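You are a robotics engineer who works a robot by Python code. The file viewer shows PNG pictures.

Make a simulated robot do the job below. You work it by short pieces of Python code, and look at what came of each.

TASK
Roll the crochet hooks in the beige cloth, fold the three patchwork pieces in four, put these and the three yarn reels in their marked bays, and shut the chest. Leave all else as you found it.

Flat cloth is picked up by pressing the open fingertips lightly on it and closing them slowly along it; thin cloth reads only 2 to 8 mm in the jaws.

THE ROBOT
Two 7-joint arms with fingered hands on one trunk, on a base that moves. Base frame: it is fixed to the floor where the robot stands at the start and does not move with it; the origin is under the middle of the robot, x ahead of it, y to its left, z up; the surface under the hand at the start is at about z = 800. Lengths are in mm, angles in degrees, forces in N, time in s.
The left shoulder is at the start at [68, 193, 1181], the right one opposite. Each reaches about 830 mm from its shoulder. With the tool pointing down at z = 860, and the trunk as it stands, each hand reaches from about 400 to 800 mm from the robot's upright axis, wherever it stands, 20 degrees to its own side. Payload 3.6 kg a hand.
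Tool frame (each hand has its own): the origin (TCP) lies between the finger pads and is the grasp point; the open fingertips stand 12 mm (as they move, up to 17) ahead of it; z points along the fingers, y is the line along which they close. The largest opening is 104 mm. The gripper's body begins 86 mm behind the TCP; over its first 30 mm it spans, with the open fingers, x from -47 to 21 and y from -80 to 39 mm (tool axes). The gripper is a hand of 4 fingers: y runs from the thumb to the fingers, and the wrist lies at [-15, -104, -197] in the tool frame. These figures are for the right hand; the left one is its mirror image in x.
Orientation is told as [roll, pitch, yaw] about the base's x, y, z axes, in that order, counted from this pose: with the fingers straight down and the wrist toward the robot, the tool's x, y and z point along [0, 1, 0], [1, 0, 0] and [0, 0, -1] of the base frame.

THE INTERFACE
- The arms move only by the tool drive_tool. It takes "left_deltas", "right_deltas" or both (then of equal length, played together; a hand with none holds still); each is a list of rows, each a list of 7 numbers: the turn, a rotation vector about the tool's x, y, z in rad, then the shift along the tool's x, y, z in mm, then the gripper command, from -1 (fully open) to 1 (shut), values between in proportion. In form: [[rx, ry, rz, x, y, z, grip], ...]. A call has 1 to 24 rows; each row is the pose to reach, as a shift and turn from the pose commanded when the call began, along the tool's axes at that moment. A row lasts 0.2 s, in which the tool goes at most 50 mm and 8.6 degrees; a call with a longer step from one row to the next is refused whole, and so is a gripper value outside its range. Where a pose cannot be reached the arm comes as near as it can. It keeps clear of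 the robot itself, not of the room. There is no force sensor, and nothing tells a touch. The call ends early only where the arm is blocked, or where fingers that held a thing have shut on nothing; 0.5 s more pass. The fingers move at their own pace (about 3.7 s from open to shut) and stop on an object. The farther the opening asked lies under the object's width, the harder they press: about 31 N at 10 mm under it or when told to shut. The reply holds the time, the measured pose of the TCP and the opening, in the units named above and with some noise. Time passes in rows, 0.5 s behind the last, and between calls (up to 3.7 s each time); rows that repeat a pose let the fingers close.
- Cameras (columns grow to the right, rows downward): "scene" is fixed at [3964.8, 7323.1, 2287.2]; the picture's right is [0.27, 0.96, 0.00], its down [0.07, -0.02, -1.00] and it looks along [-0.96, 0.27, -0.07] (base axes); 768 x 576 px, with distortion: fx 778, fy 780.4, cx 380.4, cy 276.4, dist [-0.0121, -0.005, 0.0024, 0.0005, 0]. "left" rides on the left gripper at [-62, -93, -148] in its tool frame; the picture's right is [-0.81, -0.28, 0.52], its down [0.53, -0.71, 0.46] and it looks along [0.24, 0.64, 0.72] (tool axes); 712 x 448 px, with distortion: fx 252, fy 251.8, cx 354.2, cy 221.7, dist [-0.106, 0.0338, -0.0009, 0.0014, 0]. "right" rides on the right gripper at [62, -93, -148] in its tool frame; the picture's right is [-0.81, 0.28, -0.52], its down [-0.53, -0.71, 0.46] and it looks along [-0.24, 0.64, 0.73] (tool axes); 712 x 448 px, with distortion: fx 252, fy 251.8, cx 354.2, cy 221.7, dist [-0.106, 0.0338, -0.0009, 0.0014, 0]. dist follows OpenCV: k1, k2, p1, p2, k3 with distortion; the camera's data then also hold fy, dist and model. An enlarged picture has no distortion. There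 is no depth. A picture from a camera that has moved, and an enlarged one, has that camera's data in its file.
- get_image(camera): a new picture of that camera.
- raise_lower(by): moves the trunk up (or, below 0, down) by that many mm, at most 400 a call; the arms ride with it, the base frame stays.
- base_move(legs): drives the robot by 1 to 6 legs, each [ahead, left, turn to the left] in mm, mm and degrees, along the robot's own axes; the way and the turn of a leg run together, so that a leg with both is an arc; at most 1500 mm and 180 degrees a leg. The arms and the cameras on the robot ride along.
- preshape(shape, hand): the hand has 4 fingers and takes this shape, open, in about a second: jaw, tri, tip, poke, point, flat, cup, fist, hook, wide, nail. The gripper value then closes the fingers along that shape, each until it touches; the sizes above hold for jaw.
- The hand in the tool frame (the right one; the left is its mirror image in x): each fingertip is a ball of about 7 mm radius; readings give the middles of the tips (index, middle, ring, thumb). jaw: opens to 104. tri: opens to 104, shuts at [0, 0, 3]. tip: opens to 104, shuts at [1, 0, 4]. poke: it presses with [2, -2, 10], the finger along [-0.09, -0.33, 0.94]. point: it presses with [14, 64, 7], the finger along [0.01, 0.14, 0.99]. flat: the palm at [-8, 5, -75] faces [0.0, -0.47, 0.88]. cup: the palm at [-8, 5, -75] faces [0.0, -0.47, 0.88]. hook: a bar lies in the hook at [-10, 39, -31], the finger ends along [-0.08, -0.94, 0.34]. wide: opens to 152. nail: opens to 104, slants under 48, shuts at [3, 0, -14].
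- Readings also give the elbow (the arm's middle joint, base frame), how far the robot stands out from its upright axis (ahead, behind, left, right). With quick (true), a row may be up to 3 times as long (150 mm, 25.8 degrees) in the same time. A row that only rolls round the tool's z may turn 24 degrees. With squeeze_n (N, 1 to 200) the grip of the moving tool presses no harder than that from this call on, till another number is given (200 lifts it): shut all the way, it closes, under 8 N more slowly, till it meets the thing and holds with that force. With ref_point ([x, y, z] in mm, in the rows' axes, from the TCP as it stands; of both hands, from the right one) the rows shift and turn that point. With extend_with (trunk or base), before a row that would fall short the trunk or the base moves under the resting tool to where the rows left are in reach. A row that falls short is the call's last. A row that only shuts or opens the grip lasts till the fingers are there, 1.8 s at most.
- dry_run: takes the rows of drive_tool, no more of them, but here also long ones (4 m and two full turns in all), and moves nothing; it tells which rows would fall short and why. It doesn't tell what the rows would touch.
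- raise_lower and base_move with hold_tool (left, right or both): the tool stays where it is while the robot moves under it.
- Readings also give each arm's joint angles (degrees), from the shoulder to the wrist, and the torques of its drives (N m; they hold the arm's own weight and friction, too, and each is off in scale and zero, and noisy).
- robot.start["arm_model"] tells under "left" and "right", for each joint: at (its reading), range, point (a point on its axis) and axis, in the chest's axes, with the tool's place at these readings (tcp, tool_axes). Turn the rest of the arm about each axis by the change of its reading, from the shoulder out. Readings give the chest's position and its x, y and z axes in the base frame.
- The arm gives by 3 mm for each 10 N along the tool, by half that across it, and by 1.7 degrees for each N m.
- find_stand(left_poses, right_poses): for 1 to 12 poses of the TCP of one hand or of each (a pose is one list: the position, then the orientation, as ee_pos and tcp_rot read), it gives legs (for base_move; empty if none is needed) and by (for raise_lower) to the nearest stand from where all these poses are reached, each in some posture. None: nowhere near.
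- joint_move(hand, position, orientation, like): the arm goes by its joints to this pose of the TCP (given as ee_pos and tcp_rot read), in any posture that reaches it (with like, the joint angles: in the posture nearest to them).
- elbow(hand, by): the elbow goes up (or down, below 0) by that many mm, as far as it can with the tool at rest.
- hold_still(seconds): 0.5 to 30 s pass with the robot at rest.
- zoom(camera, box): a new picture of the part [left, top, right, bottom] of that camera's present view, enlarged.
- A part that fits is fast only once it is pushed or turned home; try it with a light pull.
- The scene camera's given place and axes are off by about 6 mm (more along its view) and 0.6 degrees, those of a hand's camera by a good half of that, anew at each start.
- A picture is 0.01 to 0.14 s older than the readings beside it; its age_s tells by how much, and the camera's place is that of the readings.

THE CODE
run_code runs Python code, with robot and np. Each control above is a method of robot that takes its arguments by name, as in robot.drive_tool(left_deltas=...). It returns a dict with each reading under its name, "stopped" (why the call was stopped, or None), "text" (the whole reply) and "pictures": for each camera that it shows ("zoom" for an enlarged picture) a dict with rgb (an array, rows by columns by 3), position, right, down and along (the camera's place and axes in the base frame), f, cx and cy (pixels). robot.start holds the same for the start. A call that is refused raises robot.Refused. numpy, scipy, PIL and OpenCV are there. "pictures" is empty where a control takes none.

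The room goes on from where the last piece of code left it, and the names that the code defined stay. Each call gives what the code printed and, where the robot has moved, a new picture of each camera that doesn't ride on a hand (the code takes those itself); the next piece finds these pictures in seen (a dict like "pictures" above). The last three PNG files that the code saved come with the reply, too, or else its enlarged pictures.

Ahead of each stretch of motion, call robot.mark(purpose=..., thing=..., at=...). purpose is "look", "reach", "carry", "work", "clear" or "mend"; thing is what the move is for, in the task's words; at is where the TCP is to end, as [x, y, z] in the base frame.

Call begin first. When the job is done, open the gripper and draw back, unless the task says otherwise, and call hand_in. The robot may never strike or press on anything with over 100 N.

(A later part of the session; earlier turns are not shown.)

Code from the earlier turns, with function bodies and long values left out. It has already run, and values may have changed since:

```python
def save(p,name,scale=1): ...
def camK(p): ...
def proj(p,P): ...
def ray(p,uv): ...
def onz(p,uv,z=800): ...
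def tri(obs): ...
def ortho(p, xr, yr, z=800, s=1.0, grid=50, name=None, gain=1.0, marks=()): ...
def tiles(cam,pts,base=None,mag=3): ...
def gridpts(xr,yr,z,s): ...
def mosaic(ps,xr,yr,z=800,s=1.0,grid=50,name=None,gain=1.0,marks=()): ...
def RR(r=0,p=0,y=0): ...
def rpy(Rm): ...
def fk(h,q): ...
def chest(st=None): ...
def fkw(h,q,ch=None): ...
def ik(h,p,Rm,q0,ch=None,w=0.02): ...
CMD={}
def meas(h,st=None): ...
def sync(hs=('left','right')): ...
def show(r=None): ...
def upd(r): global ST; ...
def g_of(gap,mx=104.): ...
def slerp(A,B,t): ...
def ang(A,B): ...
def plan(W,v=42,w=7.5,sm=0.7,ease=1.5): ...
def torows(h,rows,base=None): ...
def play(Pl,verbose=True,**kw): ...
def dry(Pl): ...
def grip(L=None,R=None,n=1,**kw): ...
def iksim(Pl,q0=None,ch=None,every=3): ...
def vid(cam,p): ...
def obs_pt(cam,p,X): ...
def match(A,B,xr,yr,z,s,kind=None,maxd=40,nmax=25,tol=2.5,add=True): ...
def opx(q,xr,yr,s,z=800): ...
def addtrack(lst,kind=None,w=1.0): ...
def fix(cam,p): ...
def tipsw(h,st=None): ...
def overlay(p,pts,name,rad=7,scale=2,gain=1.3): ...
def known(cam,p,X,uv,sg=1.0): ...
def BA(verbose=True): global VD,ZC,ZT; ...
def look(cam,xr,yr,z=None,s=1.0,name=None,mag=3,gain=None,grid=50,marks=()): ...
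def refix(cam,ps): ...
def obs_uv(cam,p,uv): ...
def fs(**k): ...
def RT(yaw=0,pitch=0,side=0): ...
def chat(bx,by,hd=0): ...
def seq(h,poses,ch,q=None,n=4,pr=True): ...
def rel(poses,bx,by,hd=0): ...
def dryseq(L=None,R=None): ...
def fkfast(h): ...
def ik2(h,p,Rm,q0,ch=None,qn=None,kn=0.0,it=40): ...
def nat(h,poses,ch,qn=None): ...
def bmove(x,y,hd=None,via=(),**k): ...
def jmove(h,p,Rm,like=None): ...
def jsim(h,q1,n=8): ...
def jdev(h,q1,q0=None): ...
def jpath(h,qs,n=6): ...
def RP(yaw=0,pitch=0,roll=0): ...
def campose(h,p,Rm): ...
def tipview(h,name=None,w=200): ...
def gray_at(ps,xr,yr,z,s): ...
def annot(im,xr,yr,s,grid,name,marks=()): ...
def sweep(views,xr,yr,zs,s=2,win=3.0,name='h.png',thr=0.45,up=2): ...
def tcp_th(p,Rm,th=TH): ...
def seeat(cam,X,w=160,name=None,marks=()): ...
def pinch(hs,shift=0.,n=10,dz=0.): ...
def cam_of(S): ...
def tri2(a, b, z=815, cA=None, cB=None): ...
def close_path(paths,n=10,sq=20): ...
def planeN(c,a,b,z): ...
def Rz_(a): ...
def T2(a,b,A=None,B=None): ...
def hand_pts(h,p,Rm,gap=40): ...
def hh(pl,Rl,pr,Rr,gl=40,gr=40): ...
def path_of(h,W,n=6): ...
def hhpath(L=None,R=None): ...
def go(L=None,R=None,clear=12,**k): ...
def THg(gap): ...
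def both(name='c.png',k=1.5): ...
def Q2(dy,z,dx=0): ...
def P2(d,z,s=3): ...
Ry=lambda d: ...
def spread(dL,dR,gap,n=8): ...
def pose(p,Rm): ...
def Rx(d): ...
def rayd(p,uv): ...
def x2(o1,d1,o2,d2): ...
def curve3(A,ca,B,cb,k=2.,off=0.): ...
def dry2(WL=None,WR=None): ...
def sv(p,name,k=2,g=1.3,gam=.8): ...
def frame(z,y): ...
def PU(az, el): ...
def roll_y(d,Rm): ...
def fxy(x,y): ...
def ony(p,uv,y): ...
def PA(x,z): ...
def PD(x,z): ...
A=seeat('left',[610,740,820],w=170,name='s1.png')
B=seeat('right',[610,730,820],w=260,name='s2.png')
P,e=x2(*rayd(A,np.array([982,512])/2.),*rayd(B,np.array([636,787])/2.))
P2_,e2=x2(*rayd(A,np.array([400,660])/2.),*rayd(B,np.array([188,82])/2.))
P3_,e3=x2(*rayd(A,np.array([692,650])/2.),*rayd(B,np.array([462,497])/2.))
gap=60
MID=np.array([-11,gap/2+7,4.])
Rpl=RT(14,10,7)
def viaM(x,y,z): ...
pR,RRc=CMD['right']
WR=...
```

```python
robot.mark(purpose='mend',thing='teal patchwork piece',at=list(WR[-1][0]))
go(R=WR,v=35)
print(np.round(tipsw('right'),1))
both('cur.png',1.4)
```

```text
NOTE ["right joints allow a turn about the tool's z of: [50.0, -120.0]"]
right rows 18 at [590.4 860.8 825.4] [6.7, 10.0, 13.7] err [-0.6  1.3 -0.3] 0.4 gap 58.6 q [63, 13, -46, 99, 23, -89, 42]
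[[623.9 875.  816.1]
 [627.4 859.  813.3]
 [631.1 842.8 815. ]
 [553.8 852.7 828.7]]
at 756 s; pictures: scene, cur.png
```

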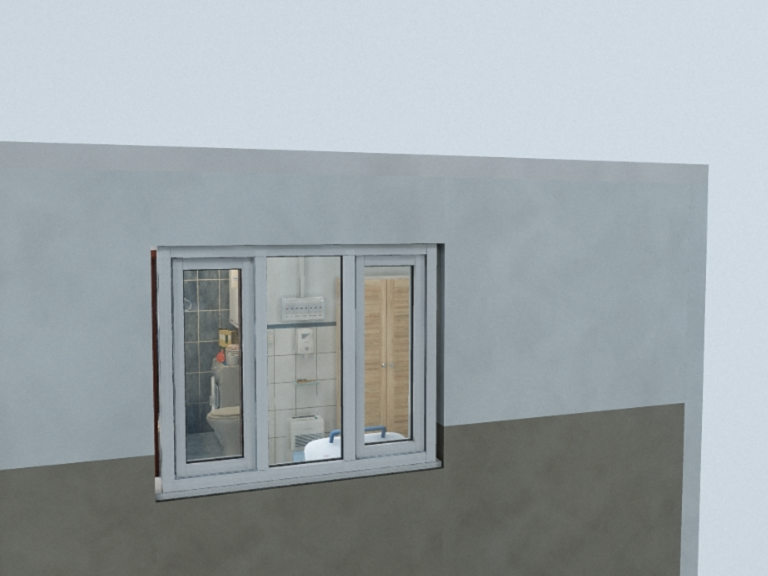

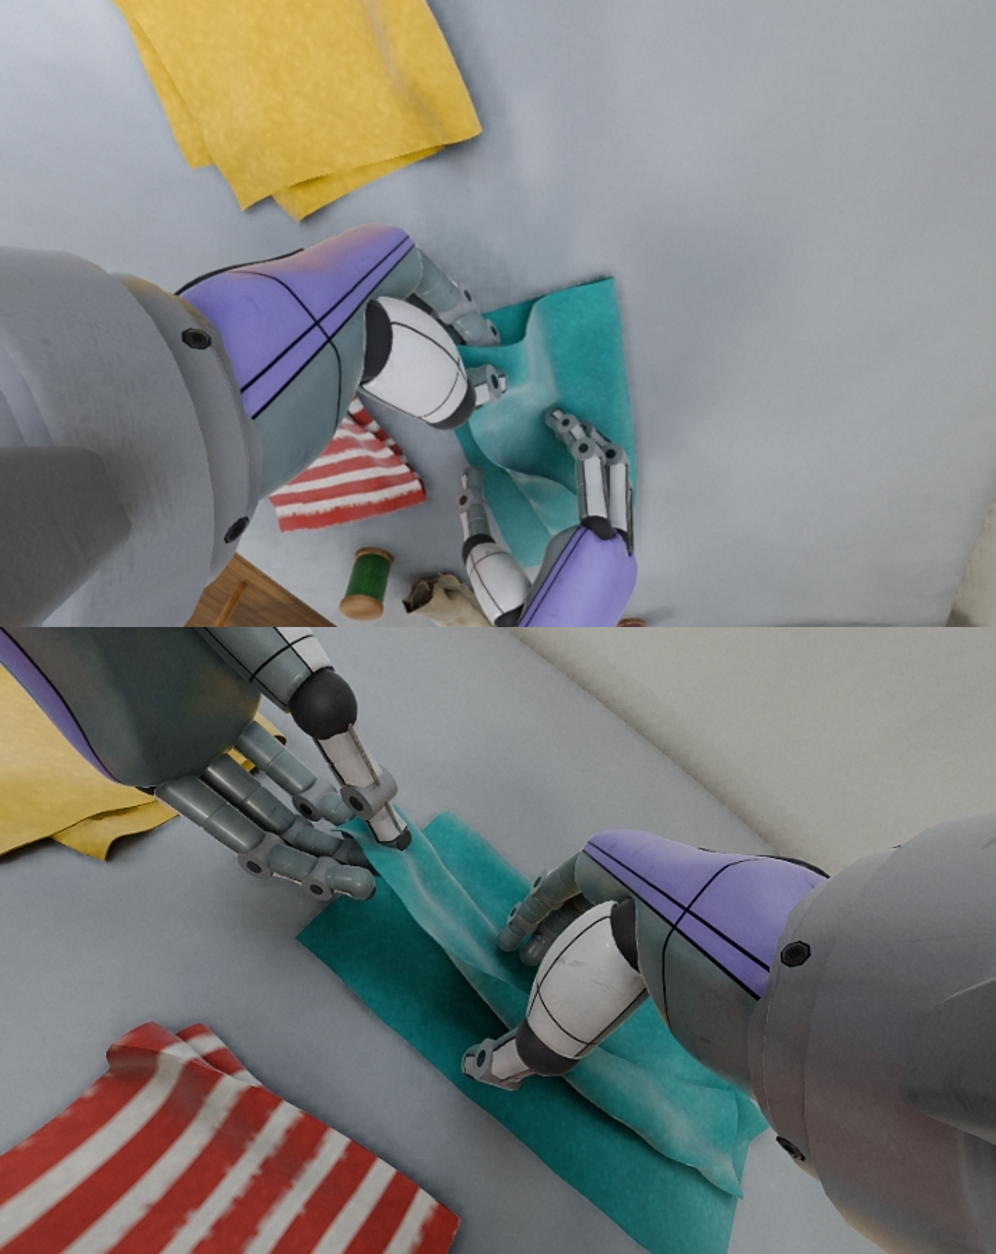

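```python
pL,RLc=CMD['left']
WR=[(viaM(598,852,814.5),Rpl,None),(viaM(585,820,814),Rpl,None),(viaM(582,765,814),Rpl,None)]
WL=[(PD(595,850),RLc,None),(PD(586,842),RLc,None),(PD(580,837),RLc,None)]
if dry2(WL,WR):
    robot.mark(purpose='mend',thing='teal patchwork piece',at=list(viaM(560,640,814)))
    go(L=WL,R=WR,v=12)
    both('cur.png',1.4)
    SA=look('left',(480,760),(620,1020),z=802,s=2.2,name='a.png')
    SB=look('right',(480,760),(620,1020),z=802,s=2.2,name='b.png')
```

```text
every row is in reach
every row is in reach
NOTE ["left joints allow a turn about the tool's z of: [360.0, -100.0]", "right joints allow a turn about the tool's z of: [40.0, -210.0]"]
left rows 12 at [579.8 951.5 837.2] [0.3, 64.1, 108.2] err [-0.2  0.5  0.2] 0.2 gap 4.9 q [79, 53, -70, 104, 80, -60, 149]
right rows 12 at [544.8 767.3 825.6] [6.7, 9.9, 13.8] err [-0.2  0.8 -0.1] 0.3 gap 58.6 q [52, 29, -39, 117, 29, -89, 41]
at 759 s; pictures: scene, cur.png, a.png, b.png
```

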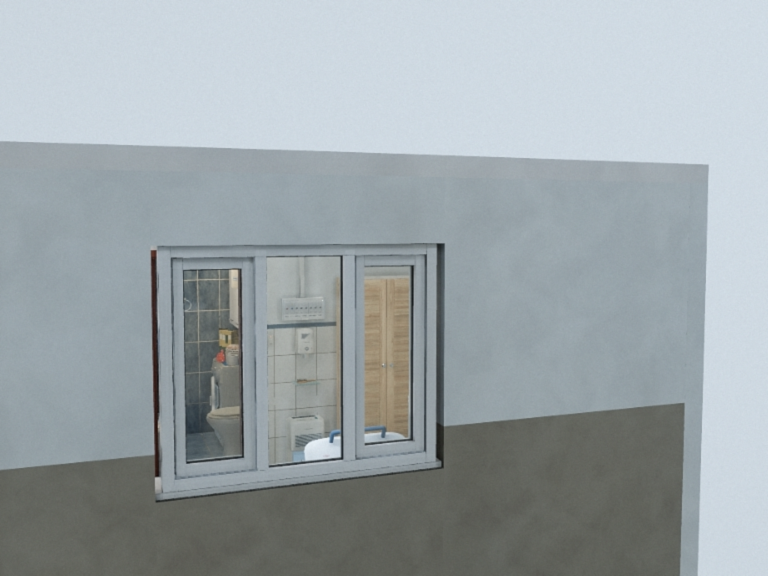

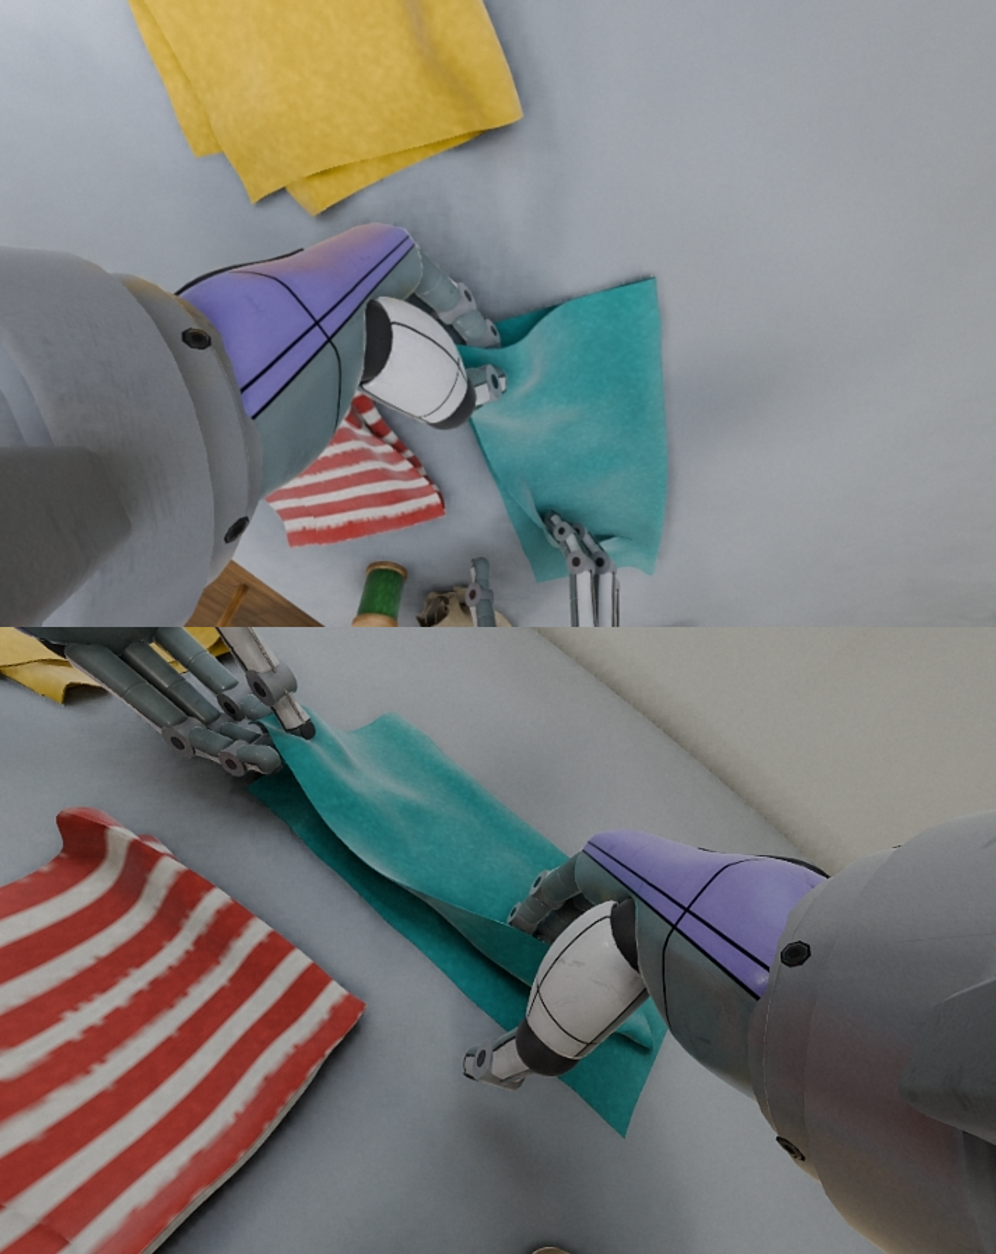

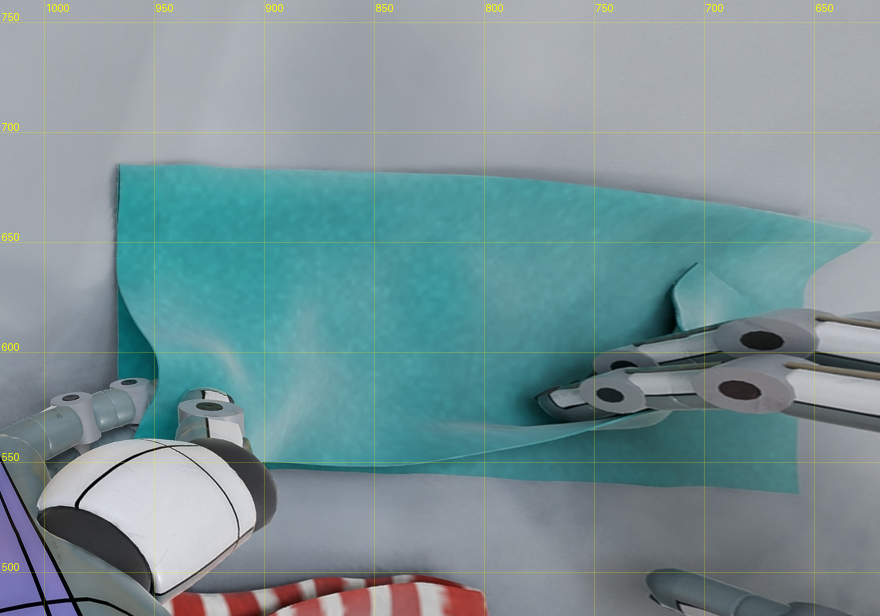

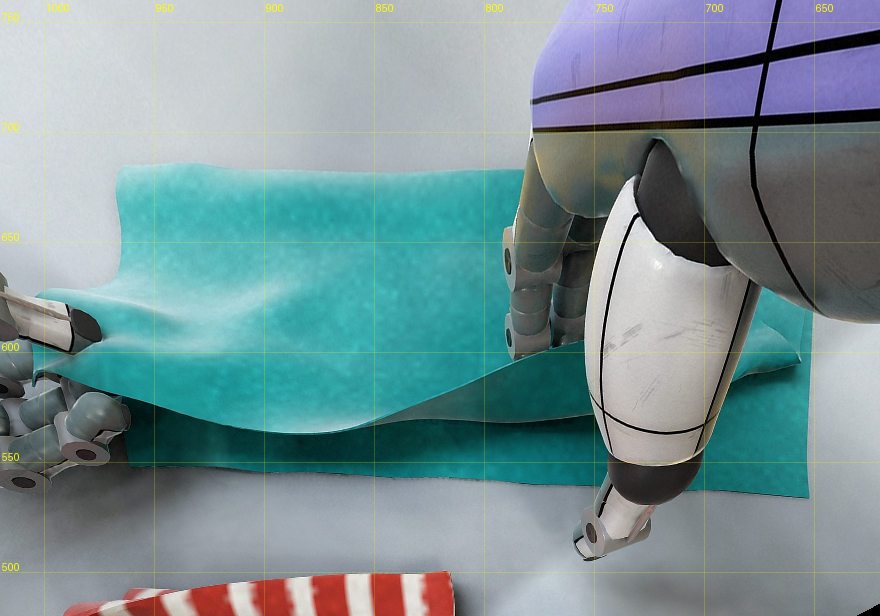

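```python
WR=[(viaM(577,718,814),Rpl,None),(viaM(566,680,814.5),Rpl,None),(viaM(545,662,818),Rpl,None),(viaM(538,660,850),Rpl,None)]
if dry2(None,WR):
    go(R=WR,v=12)
    both('cur.png',1.4)
    SA=look('left',(480,760),(620,1020),z=802,s=2.2,name='a.png')
    SB=look('right',(480,760),(620,1020),z=802,s=2.2,name='b.png')
```

```text
every row is in reach
NOTE ["right joints allow a turn about the tool's z of: [40.0, -220.0]"]
right rows 14 at [501.  662.  862.1] [6.7, 9.9, 13.8] err [-0.   0.5  0.4] 0.3 gap 58.6 q [42, 50, -25, 132, 44, -85, 40]
at 762 s; pictures: scene, cur.png, a.png, b.png
```

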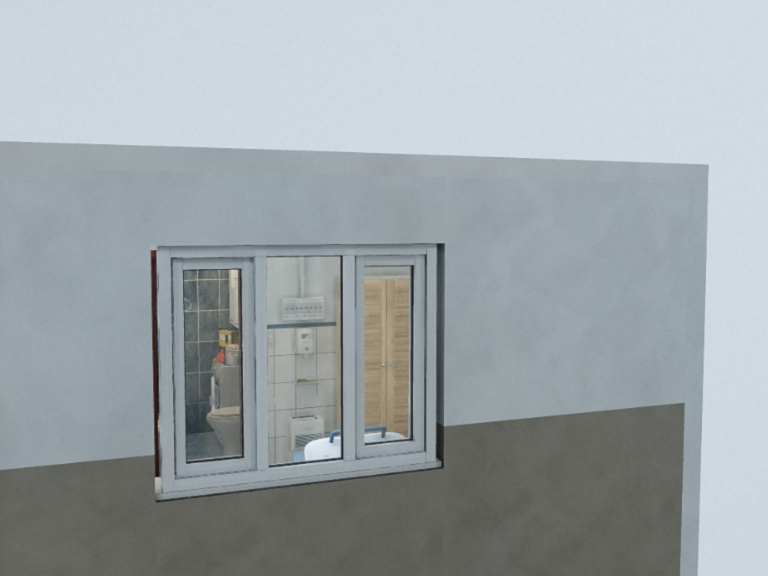

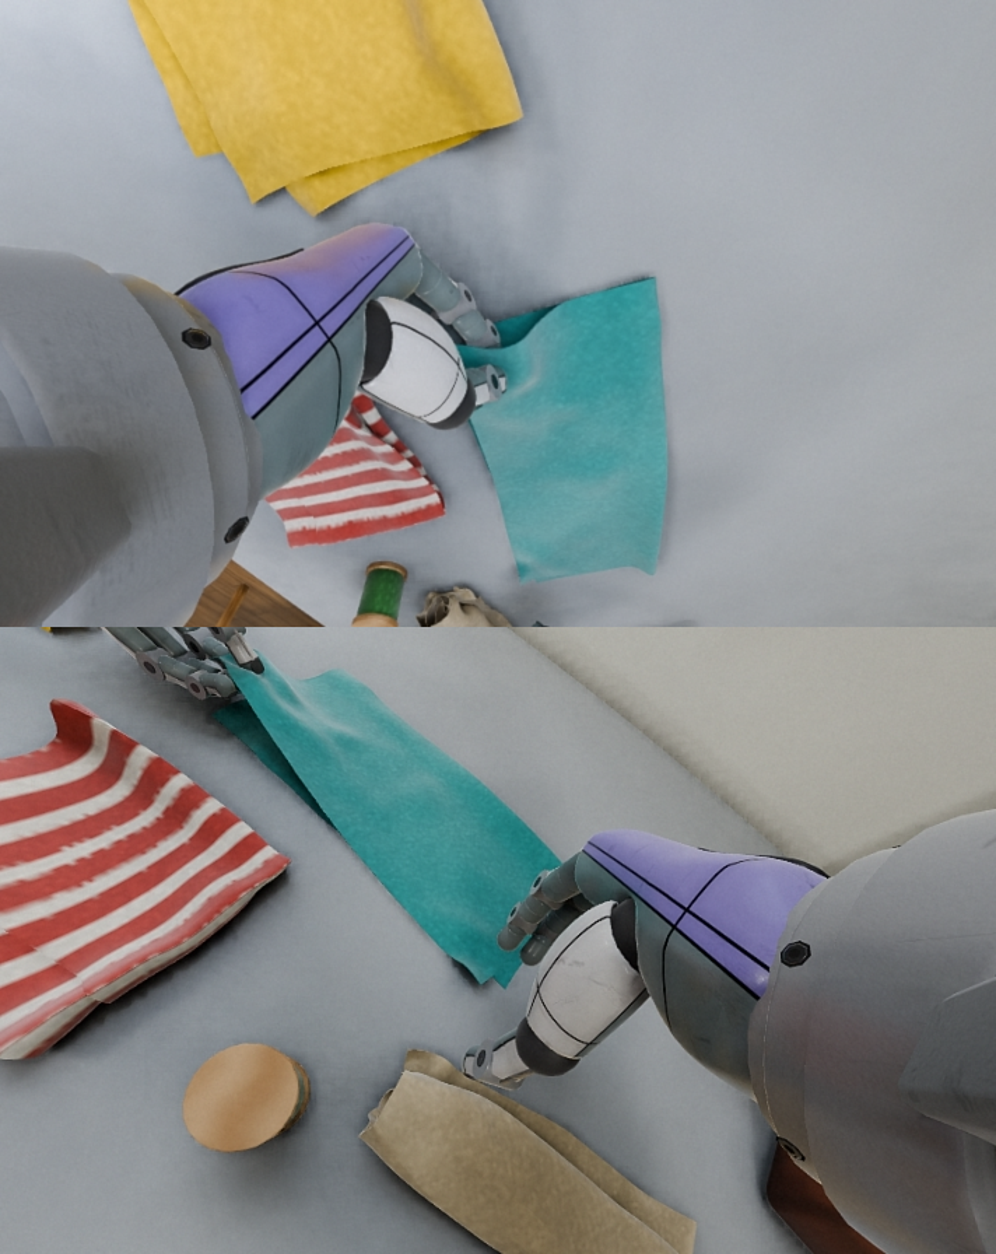

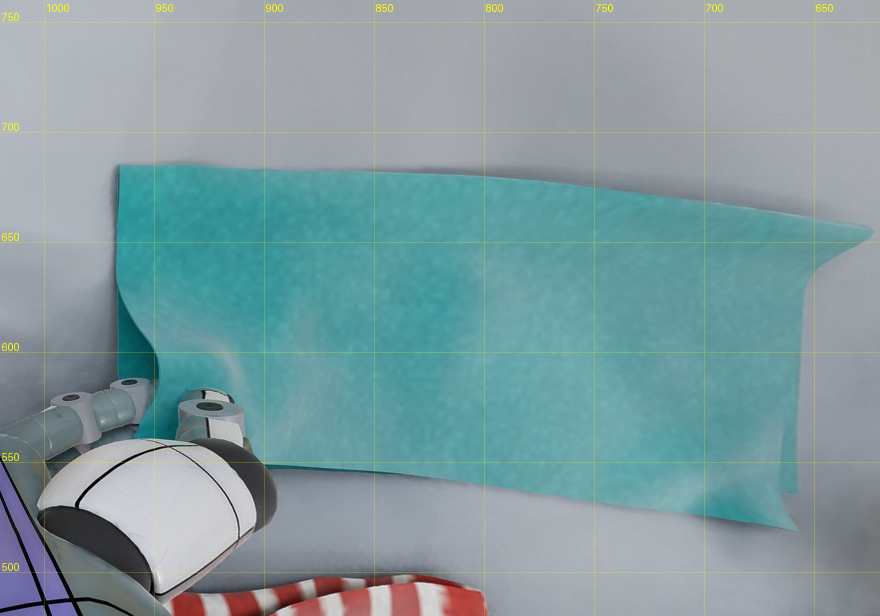

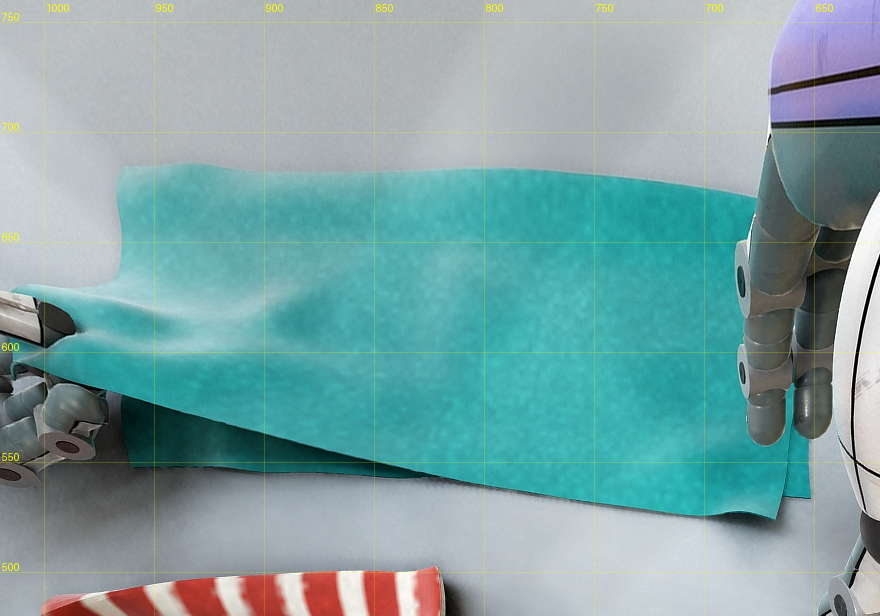

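```python
WR=[(viaM(600,750,850),Rpl,None),(viaM(640,790,830),Rpl,None),(viaM(641,792,808),Rpl,None)]
if dry2(None,WR):
    robot.mark(purpose='work',thing='teal patchwork piece',at=list(viaM(657,792,808)))
    go(R=WR,v=28)
    print(np.round(tipsw('right'),1))
    pL,RLc=CMD['left']
    go(L=[(pL+[6,0,0],RLc,None)],R=[(viaM(657,792,808),Rpl,None)],v=5)
    print(np.round(tipsw('right'),1))
    SA=look('left',(480,760),(620,1020),z=802,s=2.2,name='a.png')
    SB=look('right',(480,760),(620,1020),z=802,s=2.2,name='b.png')
```

```text
every row is in reach
NOTE ["right joints allow a turn about the tool's z of: [130.0, -120.0]"]
right rows 9 at [604.2 794.7 820.1] [7.1, 10.0, 13.9] err [0.2 1.2 0.4] 0.2 gap 58.3 q [61, 22, -42, 102, 30, -85, 37]
[[637.7 809.1 810.8]
 [640.8 793.5 809.9]
 [645.  776.9 809.5]
 [567.6 786.5 823.4]]
NOTE ["left joints allow a turn about the tool's z of: [360.0, -100.0]", "right joints allow a turn about the tool's z of: [60.0, -110.0]"]
left rows 5 at [585.7 951.6 837.6] [0.2, 64.1, 108.1] err [-0.3  0.6  0.6] 0.2 gap 4.9 q [79, 52, -70, 102, 80, -60, 148]
right rows 5 at [619.7 794.3 820.2] [7.1, 9.9, 13.9] err [-0.3  0.8  0.5] 0.2 gap 59.1 q [63, 21, -42, 98, 30, -84, 36]
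[[653.2 808.7 811. ]
 [656.2 791.7 808.6]
 [660.5 776.5 809.7]
 [583.1 786.1 823.5]]
at 766 s; pictures: scene, a.png, b.png
```

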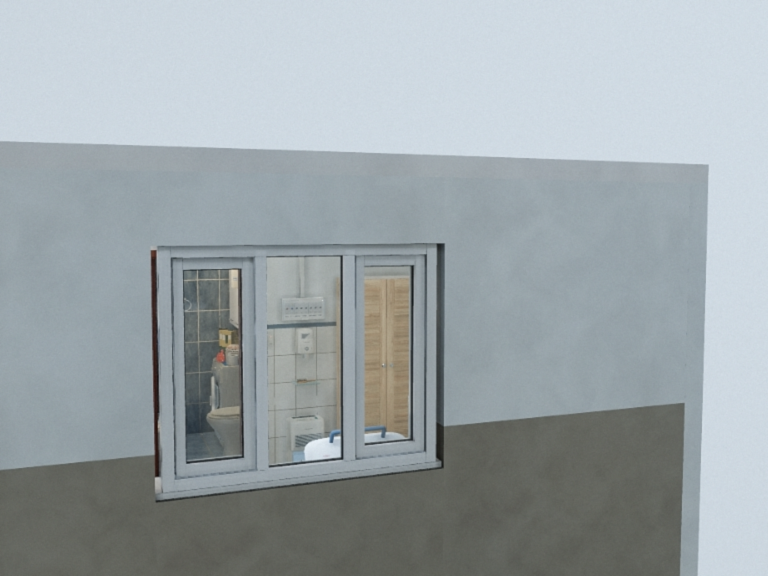

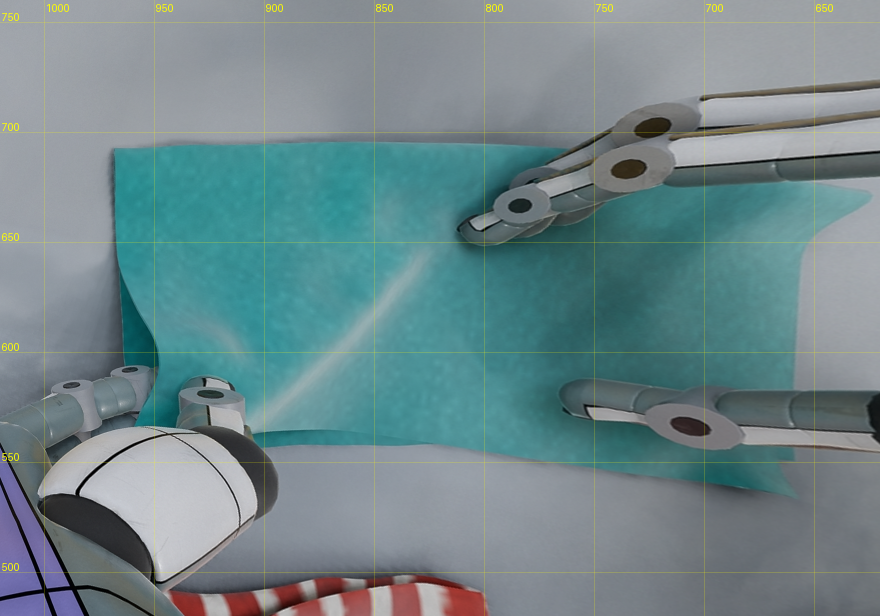

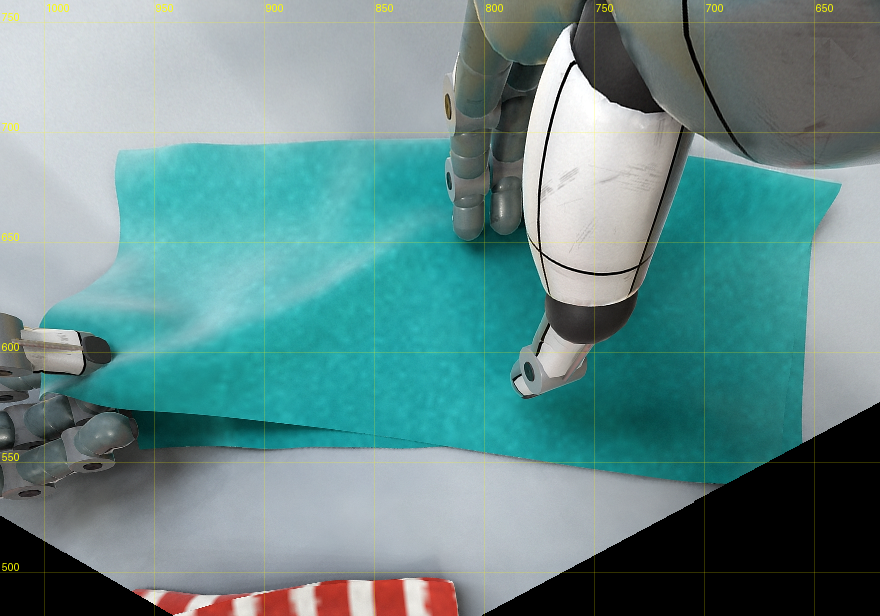

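```python
pL,RLc=CMD['left']; pR,RRc=CMD['right']
robot.mark(purpose='clear',thing='teal patchwork piece',at=[575,1010,880])
grip(L=g_of(30))
g=g_of(42)
RRp=Ry(-12)@RT(86,-1.2); RLp=Ry(-14)@RT(-90,-2.5)
WL=[(pL+[-6,26,6],RLc,None),(pL+[-8,55,45],PU(-72,-32),None)]
WR=[(pR+[-6,0,22],RRc,None),(np.array([590,790,875.]),slerp(RRc,RRp,.4),g)]
if dry2(WL,WR):
    go(L=WL,R=WR,v=16)
    SA=look('left',(480,760),(620,1020),z=802,s=2.2,name='a.png')
    SB=look('right',(480,760),(620,1020),z=802,s=2.2,name='b.png')
    Rh=RT(-5,0,-45)
    pL,RLc=CMD['left']
    WL=[(np.array([600,985,915.]),slerp(RLc,Rh,.5),g),(np.array([630,950,925.]),Rh,g)]
    WR=[(np.array([578,800,880.]),slerp(RRc,RRp,.7),g),(np.array([570,810,880.]),RRp,g)]
    print(ang(RLc,Rh),ang(Rh,RLp))
    dry2(WL,WR); go(L=WL,R=WR,test=True)
```

```text
NOTE ["left joints allow a turn about the tool's z of: [360.0, -100.0]"]
left rows 1 at [585.6 951.9 837.5] [0.2, 64.1, 108.1] err [-0.4  0.9  0.5] 0.2 gap 30.0 q [79, 52, -70, 102, 80, -60, 148]
every row is in reach
every row is in reach
NOTE ["left joints allow a turn about the tool's z of: [360.0, -90.0]", "right joints allow a turn about the tool's z of: [70.0, -180.0]"]
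left rows 8 at [ 577.7 1006.7  881.8] [-0.3, 58.3, 107.9] err [-0.3  0.7 -0.2] 0.4 gap 30.0 q [84, 59, -67, 106, 84, -70, 147]
right rows 8 at [589.9 790.9 875.2] [1.6, 2.3, 42.8] err [-0.1  0.9  0.2] 0.3 gap 42.4 q [64, 30, -42, 110, 45, -80, 12]
106.1601004759004 99.59674812659136
every row is in reach
every row is in reach
hand clearance 68
rows 16
every row is in reach
left fingertips at the last pose, as now bent (base frame): [[651.0, 941.0, 926.0], [653.0, 954.0, 914.0], [654.0, 968.0, 905.0], [607.0, 950.0, 923.0]]
right fingertips at the last pose, as now bent (base frame): [[567.0, 839.0, 876.0], [583.0, 838.0, 880.0], [599.0, 837.0, 887.0], [569.0, 782.0, 876.0]]
at 770 s; pictures: scene, a.png, b.png
```

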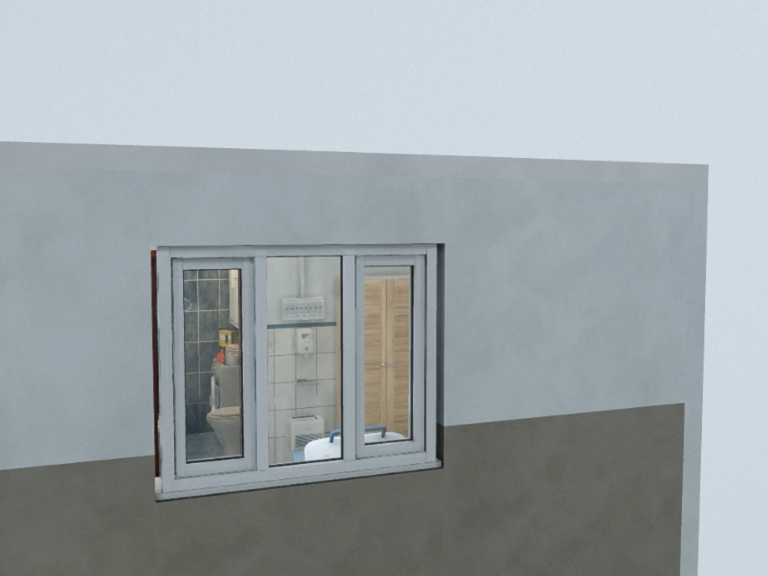

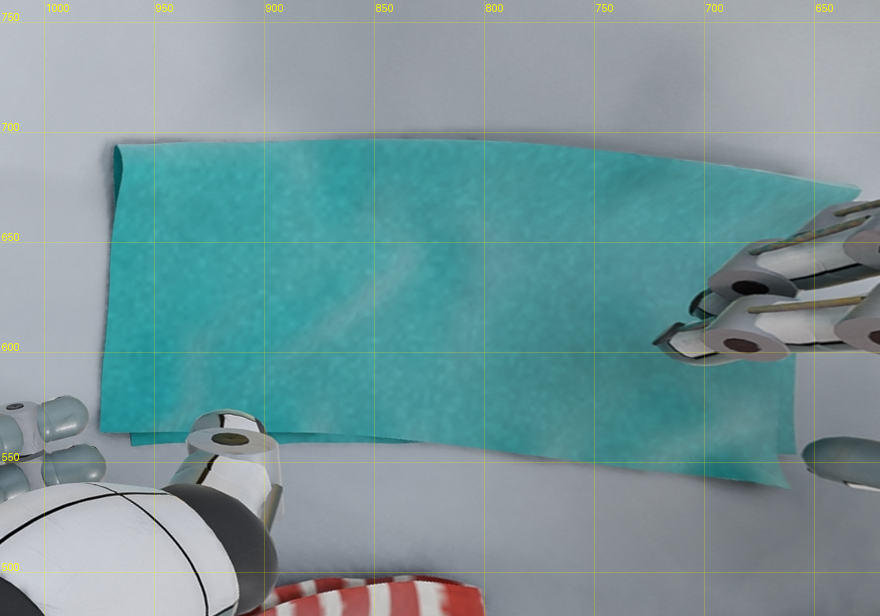

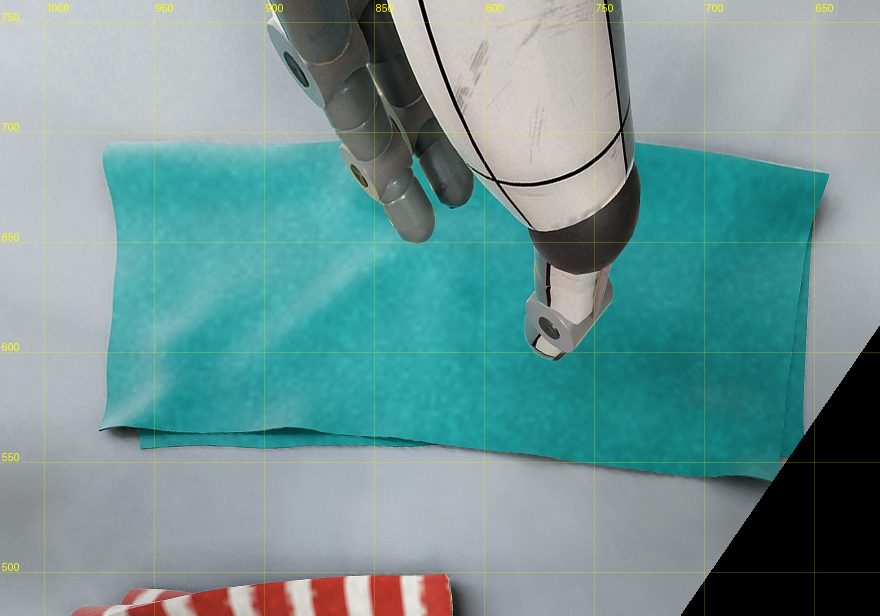

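```python
RRp=Ry(-12)@RT(86,-1.8); RLp=Ry(-14)@RT(-90,-3.3)
PLp=np.array([681,808.,809.8]); PRp=np.array([572,813.,809.3])
robot.mark(purpose='reach',thing='teal patchwork piece',at=list(PLp))
WL=[(np.array([600,985,915.]),slerp(RLc,Rh,.5),g),(np.array([630,950,925.]),Rh,g),(np.array([668,880,900.]),slerp(Rh,RLp,.55),g)]
WR=[(np.array([582,797,878.]),slerp(CMD['right'][1],RRp,.4),g),(np.array([575,805,878.]),slerp(CMD['right'][1],RRp,.8),g),(np.array([570,810,870.]),RRp,g)]
if dry2(WL,WR):
    go(L=WL,R=WR,v=40,w=8)
    WL=[(PLp+[-2,8,45],RLp,g),(PLp+[0,0,14],RLp,g)]; WR=[(PRp+[0,0,40],RRp,g),(PRp+[0,0,14],RRp,g)]
    if dry2(WL+[(PLp,RLp,g)],WR+[(PRp,RRp,g)]):
        go(L=WL,R=WR,v=30,w=8)
        show()
        both('cur.png',1.4)
```

```text
every row is in reach
every row is in reach
NOTE ["left joints allow a turn about the tool's z of: [60.0, -170.0]", "right joints allow a turn about the tool's z of: [150.0, -170.0]"]
left rows 22 at [668.  880.5 899.4] [-13.0, -13.7, -51.9] err [ 0.   0.5 -0.6] 0.3 gap 40.8 q [90, 36, -70, 81, 98, -45, -23]
right rows 22 at [570.  810.6 870.1] [-11.8, -2.4, 86.5] err [0.  0.6 0.1] 0.3 gap 42.4 q [66, 34, -47, 109, 65, -69, -35]
every row is in reach
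every row is in reach
NOTE ["left joints allow a turn about the tool's z of: [40.0, -80.0]", "right joints allow a turn about the tool's z of: [140.0, -100.0]"]
left rows 9 at [680.9 807.9 823.4] [13.9, -3.5, -90.8] err [-0.1 -0.1 -0.4] 0.3 gap 40.8 q [90, 17, -74, 64, 92, -51, -65]
right rows 9 at [571.8 813.9 823.7] [-11.7, -2.4, 86.4] err [-0.2  0.9  0.4] 0.3 gap 42.4 q [63, 33, -49, 104, 62, -64, -40]
t 776.7 stopped None base [87.1, 824.3, 3.0] chest [137.3, 823.0, 1192.0] bow 26.9
  left [680.9, 807.9, 823.4] [13.9, -3.5, -90.8] gap 40.8 jaw q [89.6, 16.9, -73.7, 63.7, 91.5, -51.1, -64.9] elb [418.0, 1094.0, 1050.0]
  right [571.8, 813.9, 823.7] [-11.7, -2.4, 86.4] gap 42.4 jaw q [62.7, 32.8, -48.7, 103.8, 62.5, -64.0, -39.5] elb [348.0, 490.0, 972.0]
at 777 s; pictures: scene, cur.png
```

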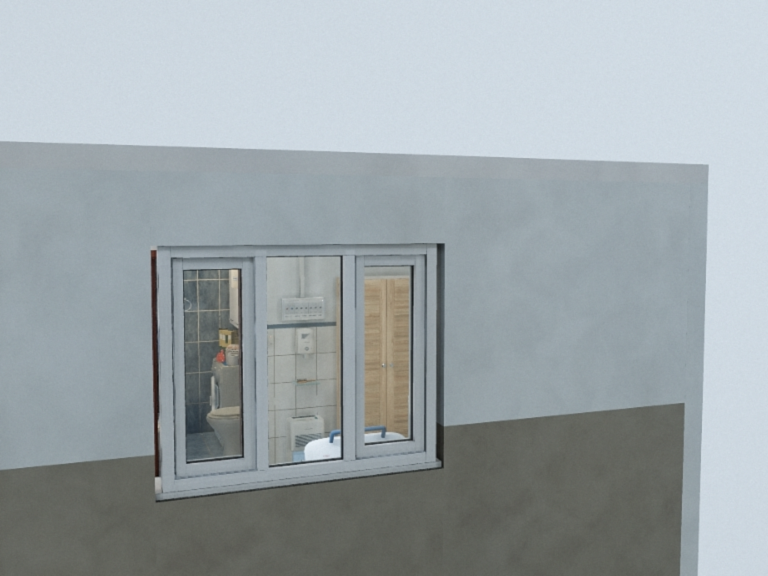

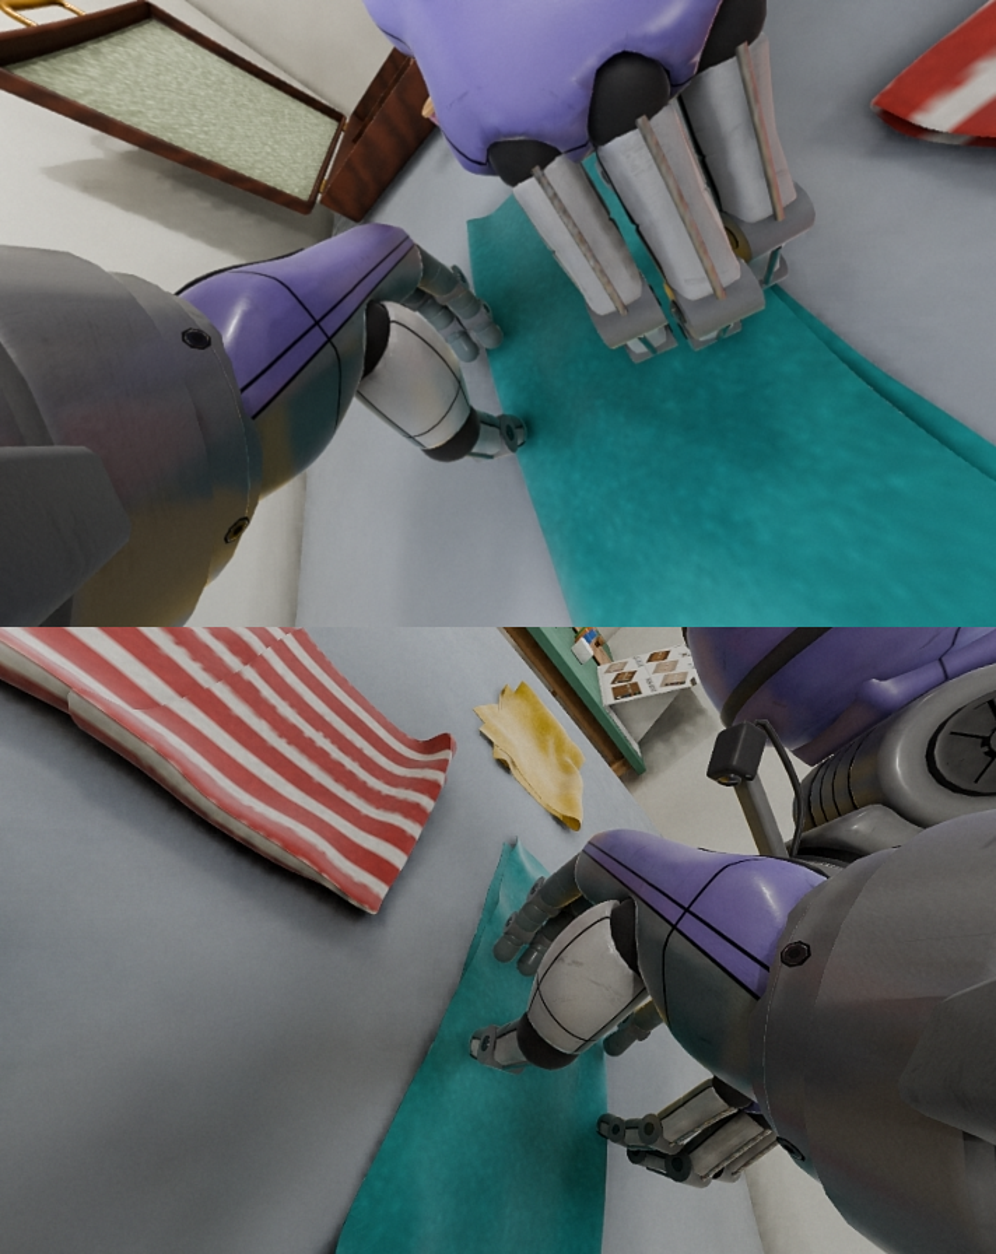

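```python
robot.mark(purpose='work',thing='teal patchwork piece',at=list(PLp))
go(L=[(PLp,RLp,None)],R=[(PRp,RRp,None)],v=6)
print(np.round(tipsw('left'),1)); print(np.round(tipsw('right'),1))
close_path({'left':(PLp+[0,4.5,0],None),'right':(PRp+[0,-4.5,0],None)},n=12,sq=18)
show()
both('cur.png',1.4)
tipview('right',name='t.png')
```

```text
NOTE ["left joints allow a turn about the tool's z of: [40.0, -80.0]", "right joints allow a turn about the tool's z of: [140.0, -100.0]"]
left rows 4 at [680.1 808.2 813.6] [14.0, -3.3, -90.6] err [-0.9  0.2  3.8] 0.2 gap 41.9 q [90, 17, -76, 63, 93, -49, -66]
right rows 4 at [571.2 814.4 813.9] [-11.9, -2.2, 86.4] err [-0.8  1.4  4.6] 0.4 gap 42.1 q [63, 33, -50, 103, 62, -62, -40]
[[675.2 780.  808.8]
 [691.  780.3 813.8]
 [706.5 780.  822.6]
 [682.8 837.1 809.8]]
[[566.8 842.8 809.4]
 [584.6 842.1 813.3]
 [600.  840.2 820.1]
 [571.1 785.2 810.6]]
left [680.7, 812.1, 812.5] gap 7.8 [[-6.2, 11.7, 3.9], [11.1, 6.8, 1.6], [28.9, 7.9, 0.1], [-1.2, -0.8, 0.1]]
right [571.8, 810.6, 813.1] gap 8.6 [[5.9, 10.5, 3.5], [-10.3, 10.3, 2.5], [-28.3, 7.8, -0.4], [1.5, -1.3, -0.4]]
t 782.8 stopped None base [87.1, 824.3, 3.0] chest [136.8, 823.2, 1191.4] bow 26.9
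  left [680.7, 812.1, 812.5] [14.1, -3.6, -90.7] gap 7.8 jaw q [89.5, 17.2, -75.4, 62.9, 93.2, -49.3, -66.6] elb [417.0, 1095.0, 1047.1]
  right [571.8, 810.6, 813.1] [-12.0, -2.8, 86.5] gap 8.6 jaw q [62.2, 33.7, -49.8, 102.9, 63.1, -61.5, -40.8] elb [345.0, 486.0, 971.0]
at 783 s; pictures: scene, cur.png, t.png
```

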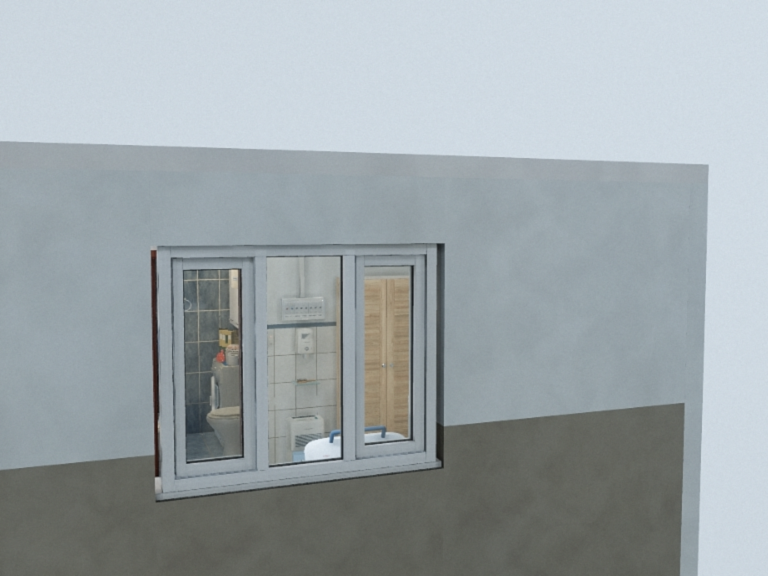

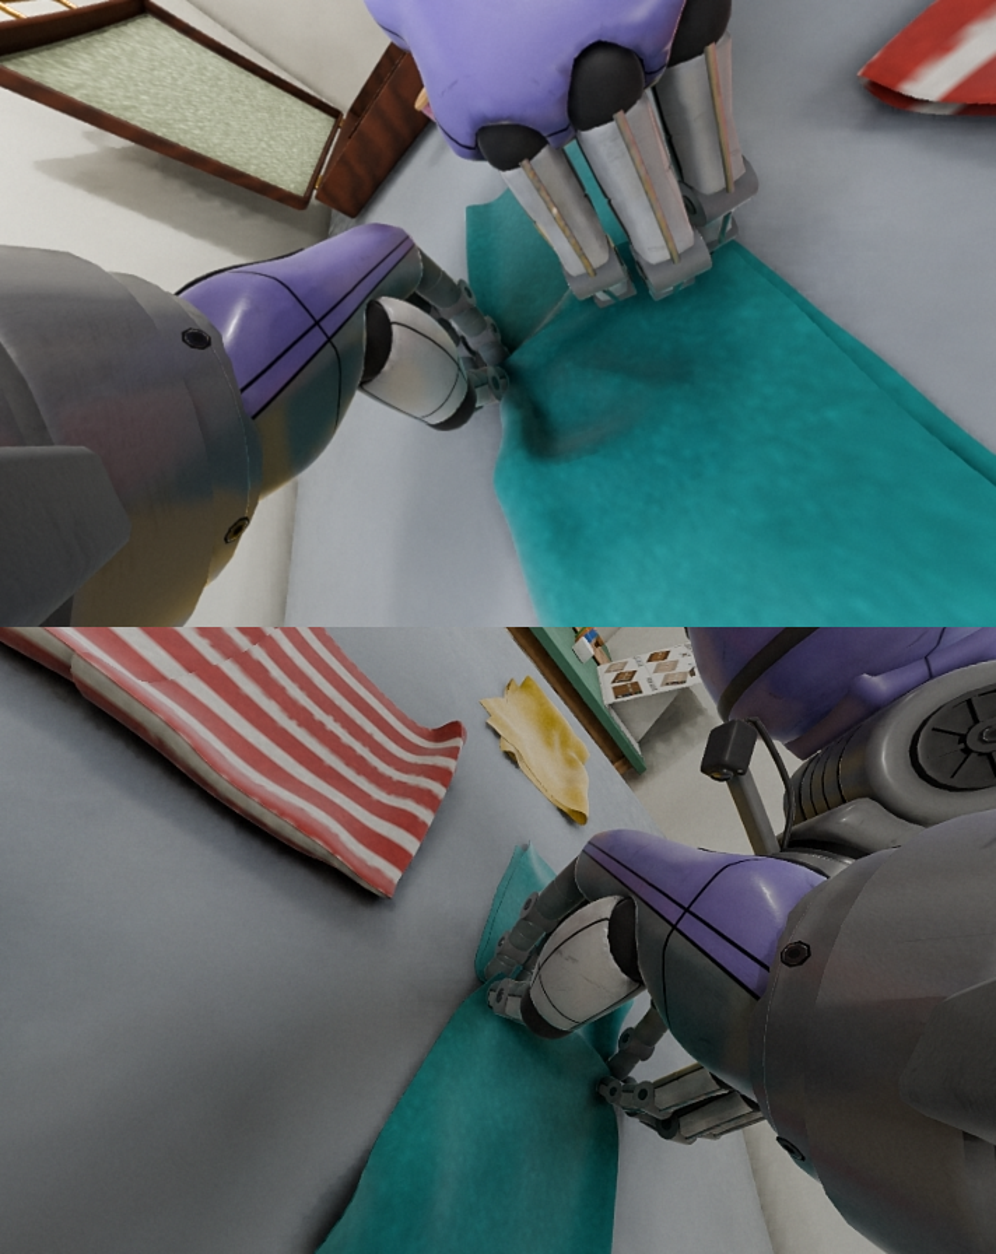

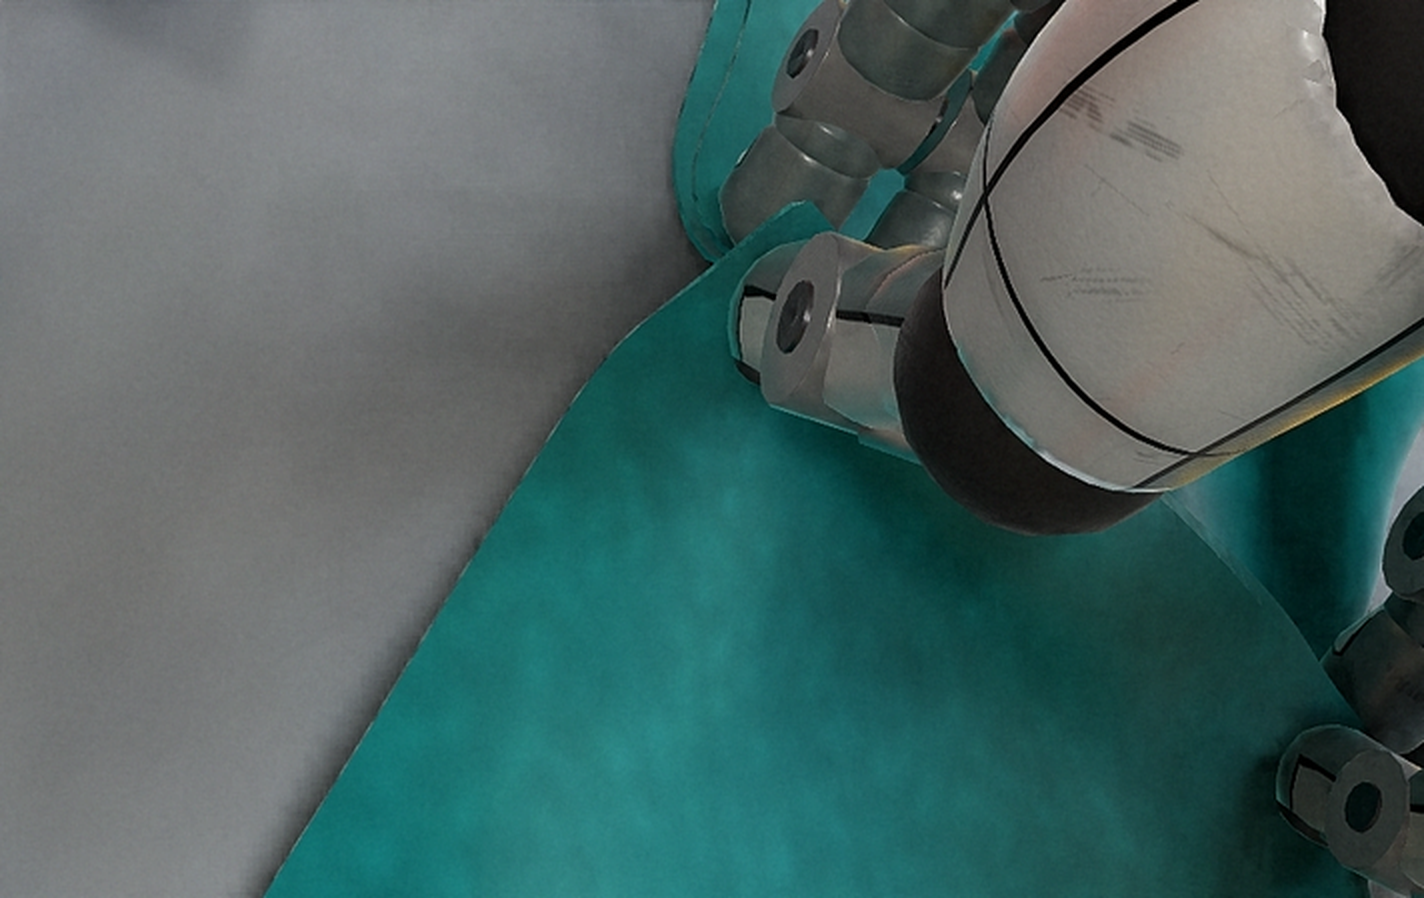

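```python
pL,RLc=CMD['left']; pR,RRc=CMD['right']
WL=[(pL+[0,0,60],RLc,None)]; WR=[(pR+[0,0,60],RRc,None)]
if dry2(WL,WR):
    go(L=WL,R=WR,v=14)
    show()
    both('cur.png',1.4)
```

```text
every row is in reach
every row is in reach
NOTE ["left joints allow a turn about the tool's z of: [50.0, -80.0]", "right joints allow a turn about the tool's z of: [150.0, -110.0]"]
left rows 6 at [680.9 812.4 869.8] [14.0, -3.3, -90.6] err [-0.1 -0.1  0. ] 0.2 gap 6.5 q [94, 20, -74, 70, 92, -54, -59]
right rows 6 at [572.  808.9 869.4] [-11.9, -2.4, 86.5] err [0.  0.4 0.1] 0.2 gap 6.2 q [67, 35, -48, 108, 65, -68, -35]
t 784.9 stopped None base [87.1, 824.2, 3.0] chest [137.5, 823.0, 1191.3] bow 27.0
  left [680.9, 812.4, 869.8] [14.0, -3.3, -90.6] gap 6.5 jaw q [94.2, 19.7, -74.1, 69.7, 91.9, -53.8, -59.1] elb [423.9, 1109.0, 1072.0]
  right [572.0, 808.9, 869.4] [-11.9, -2.4, 86.5] gap 6.2 jaw q [67.1, 34.7, -47.6, 108.4, 65.4, -68.4, -35.3] elb [361.0, 481.0, 989.0]
at 786 s; pictures: scene, cur.png
```

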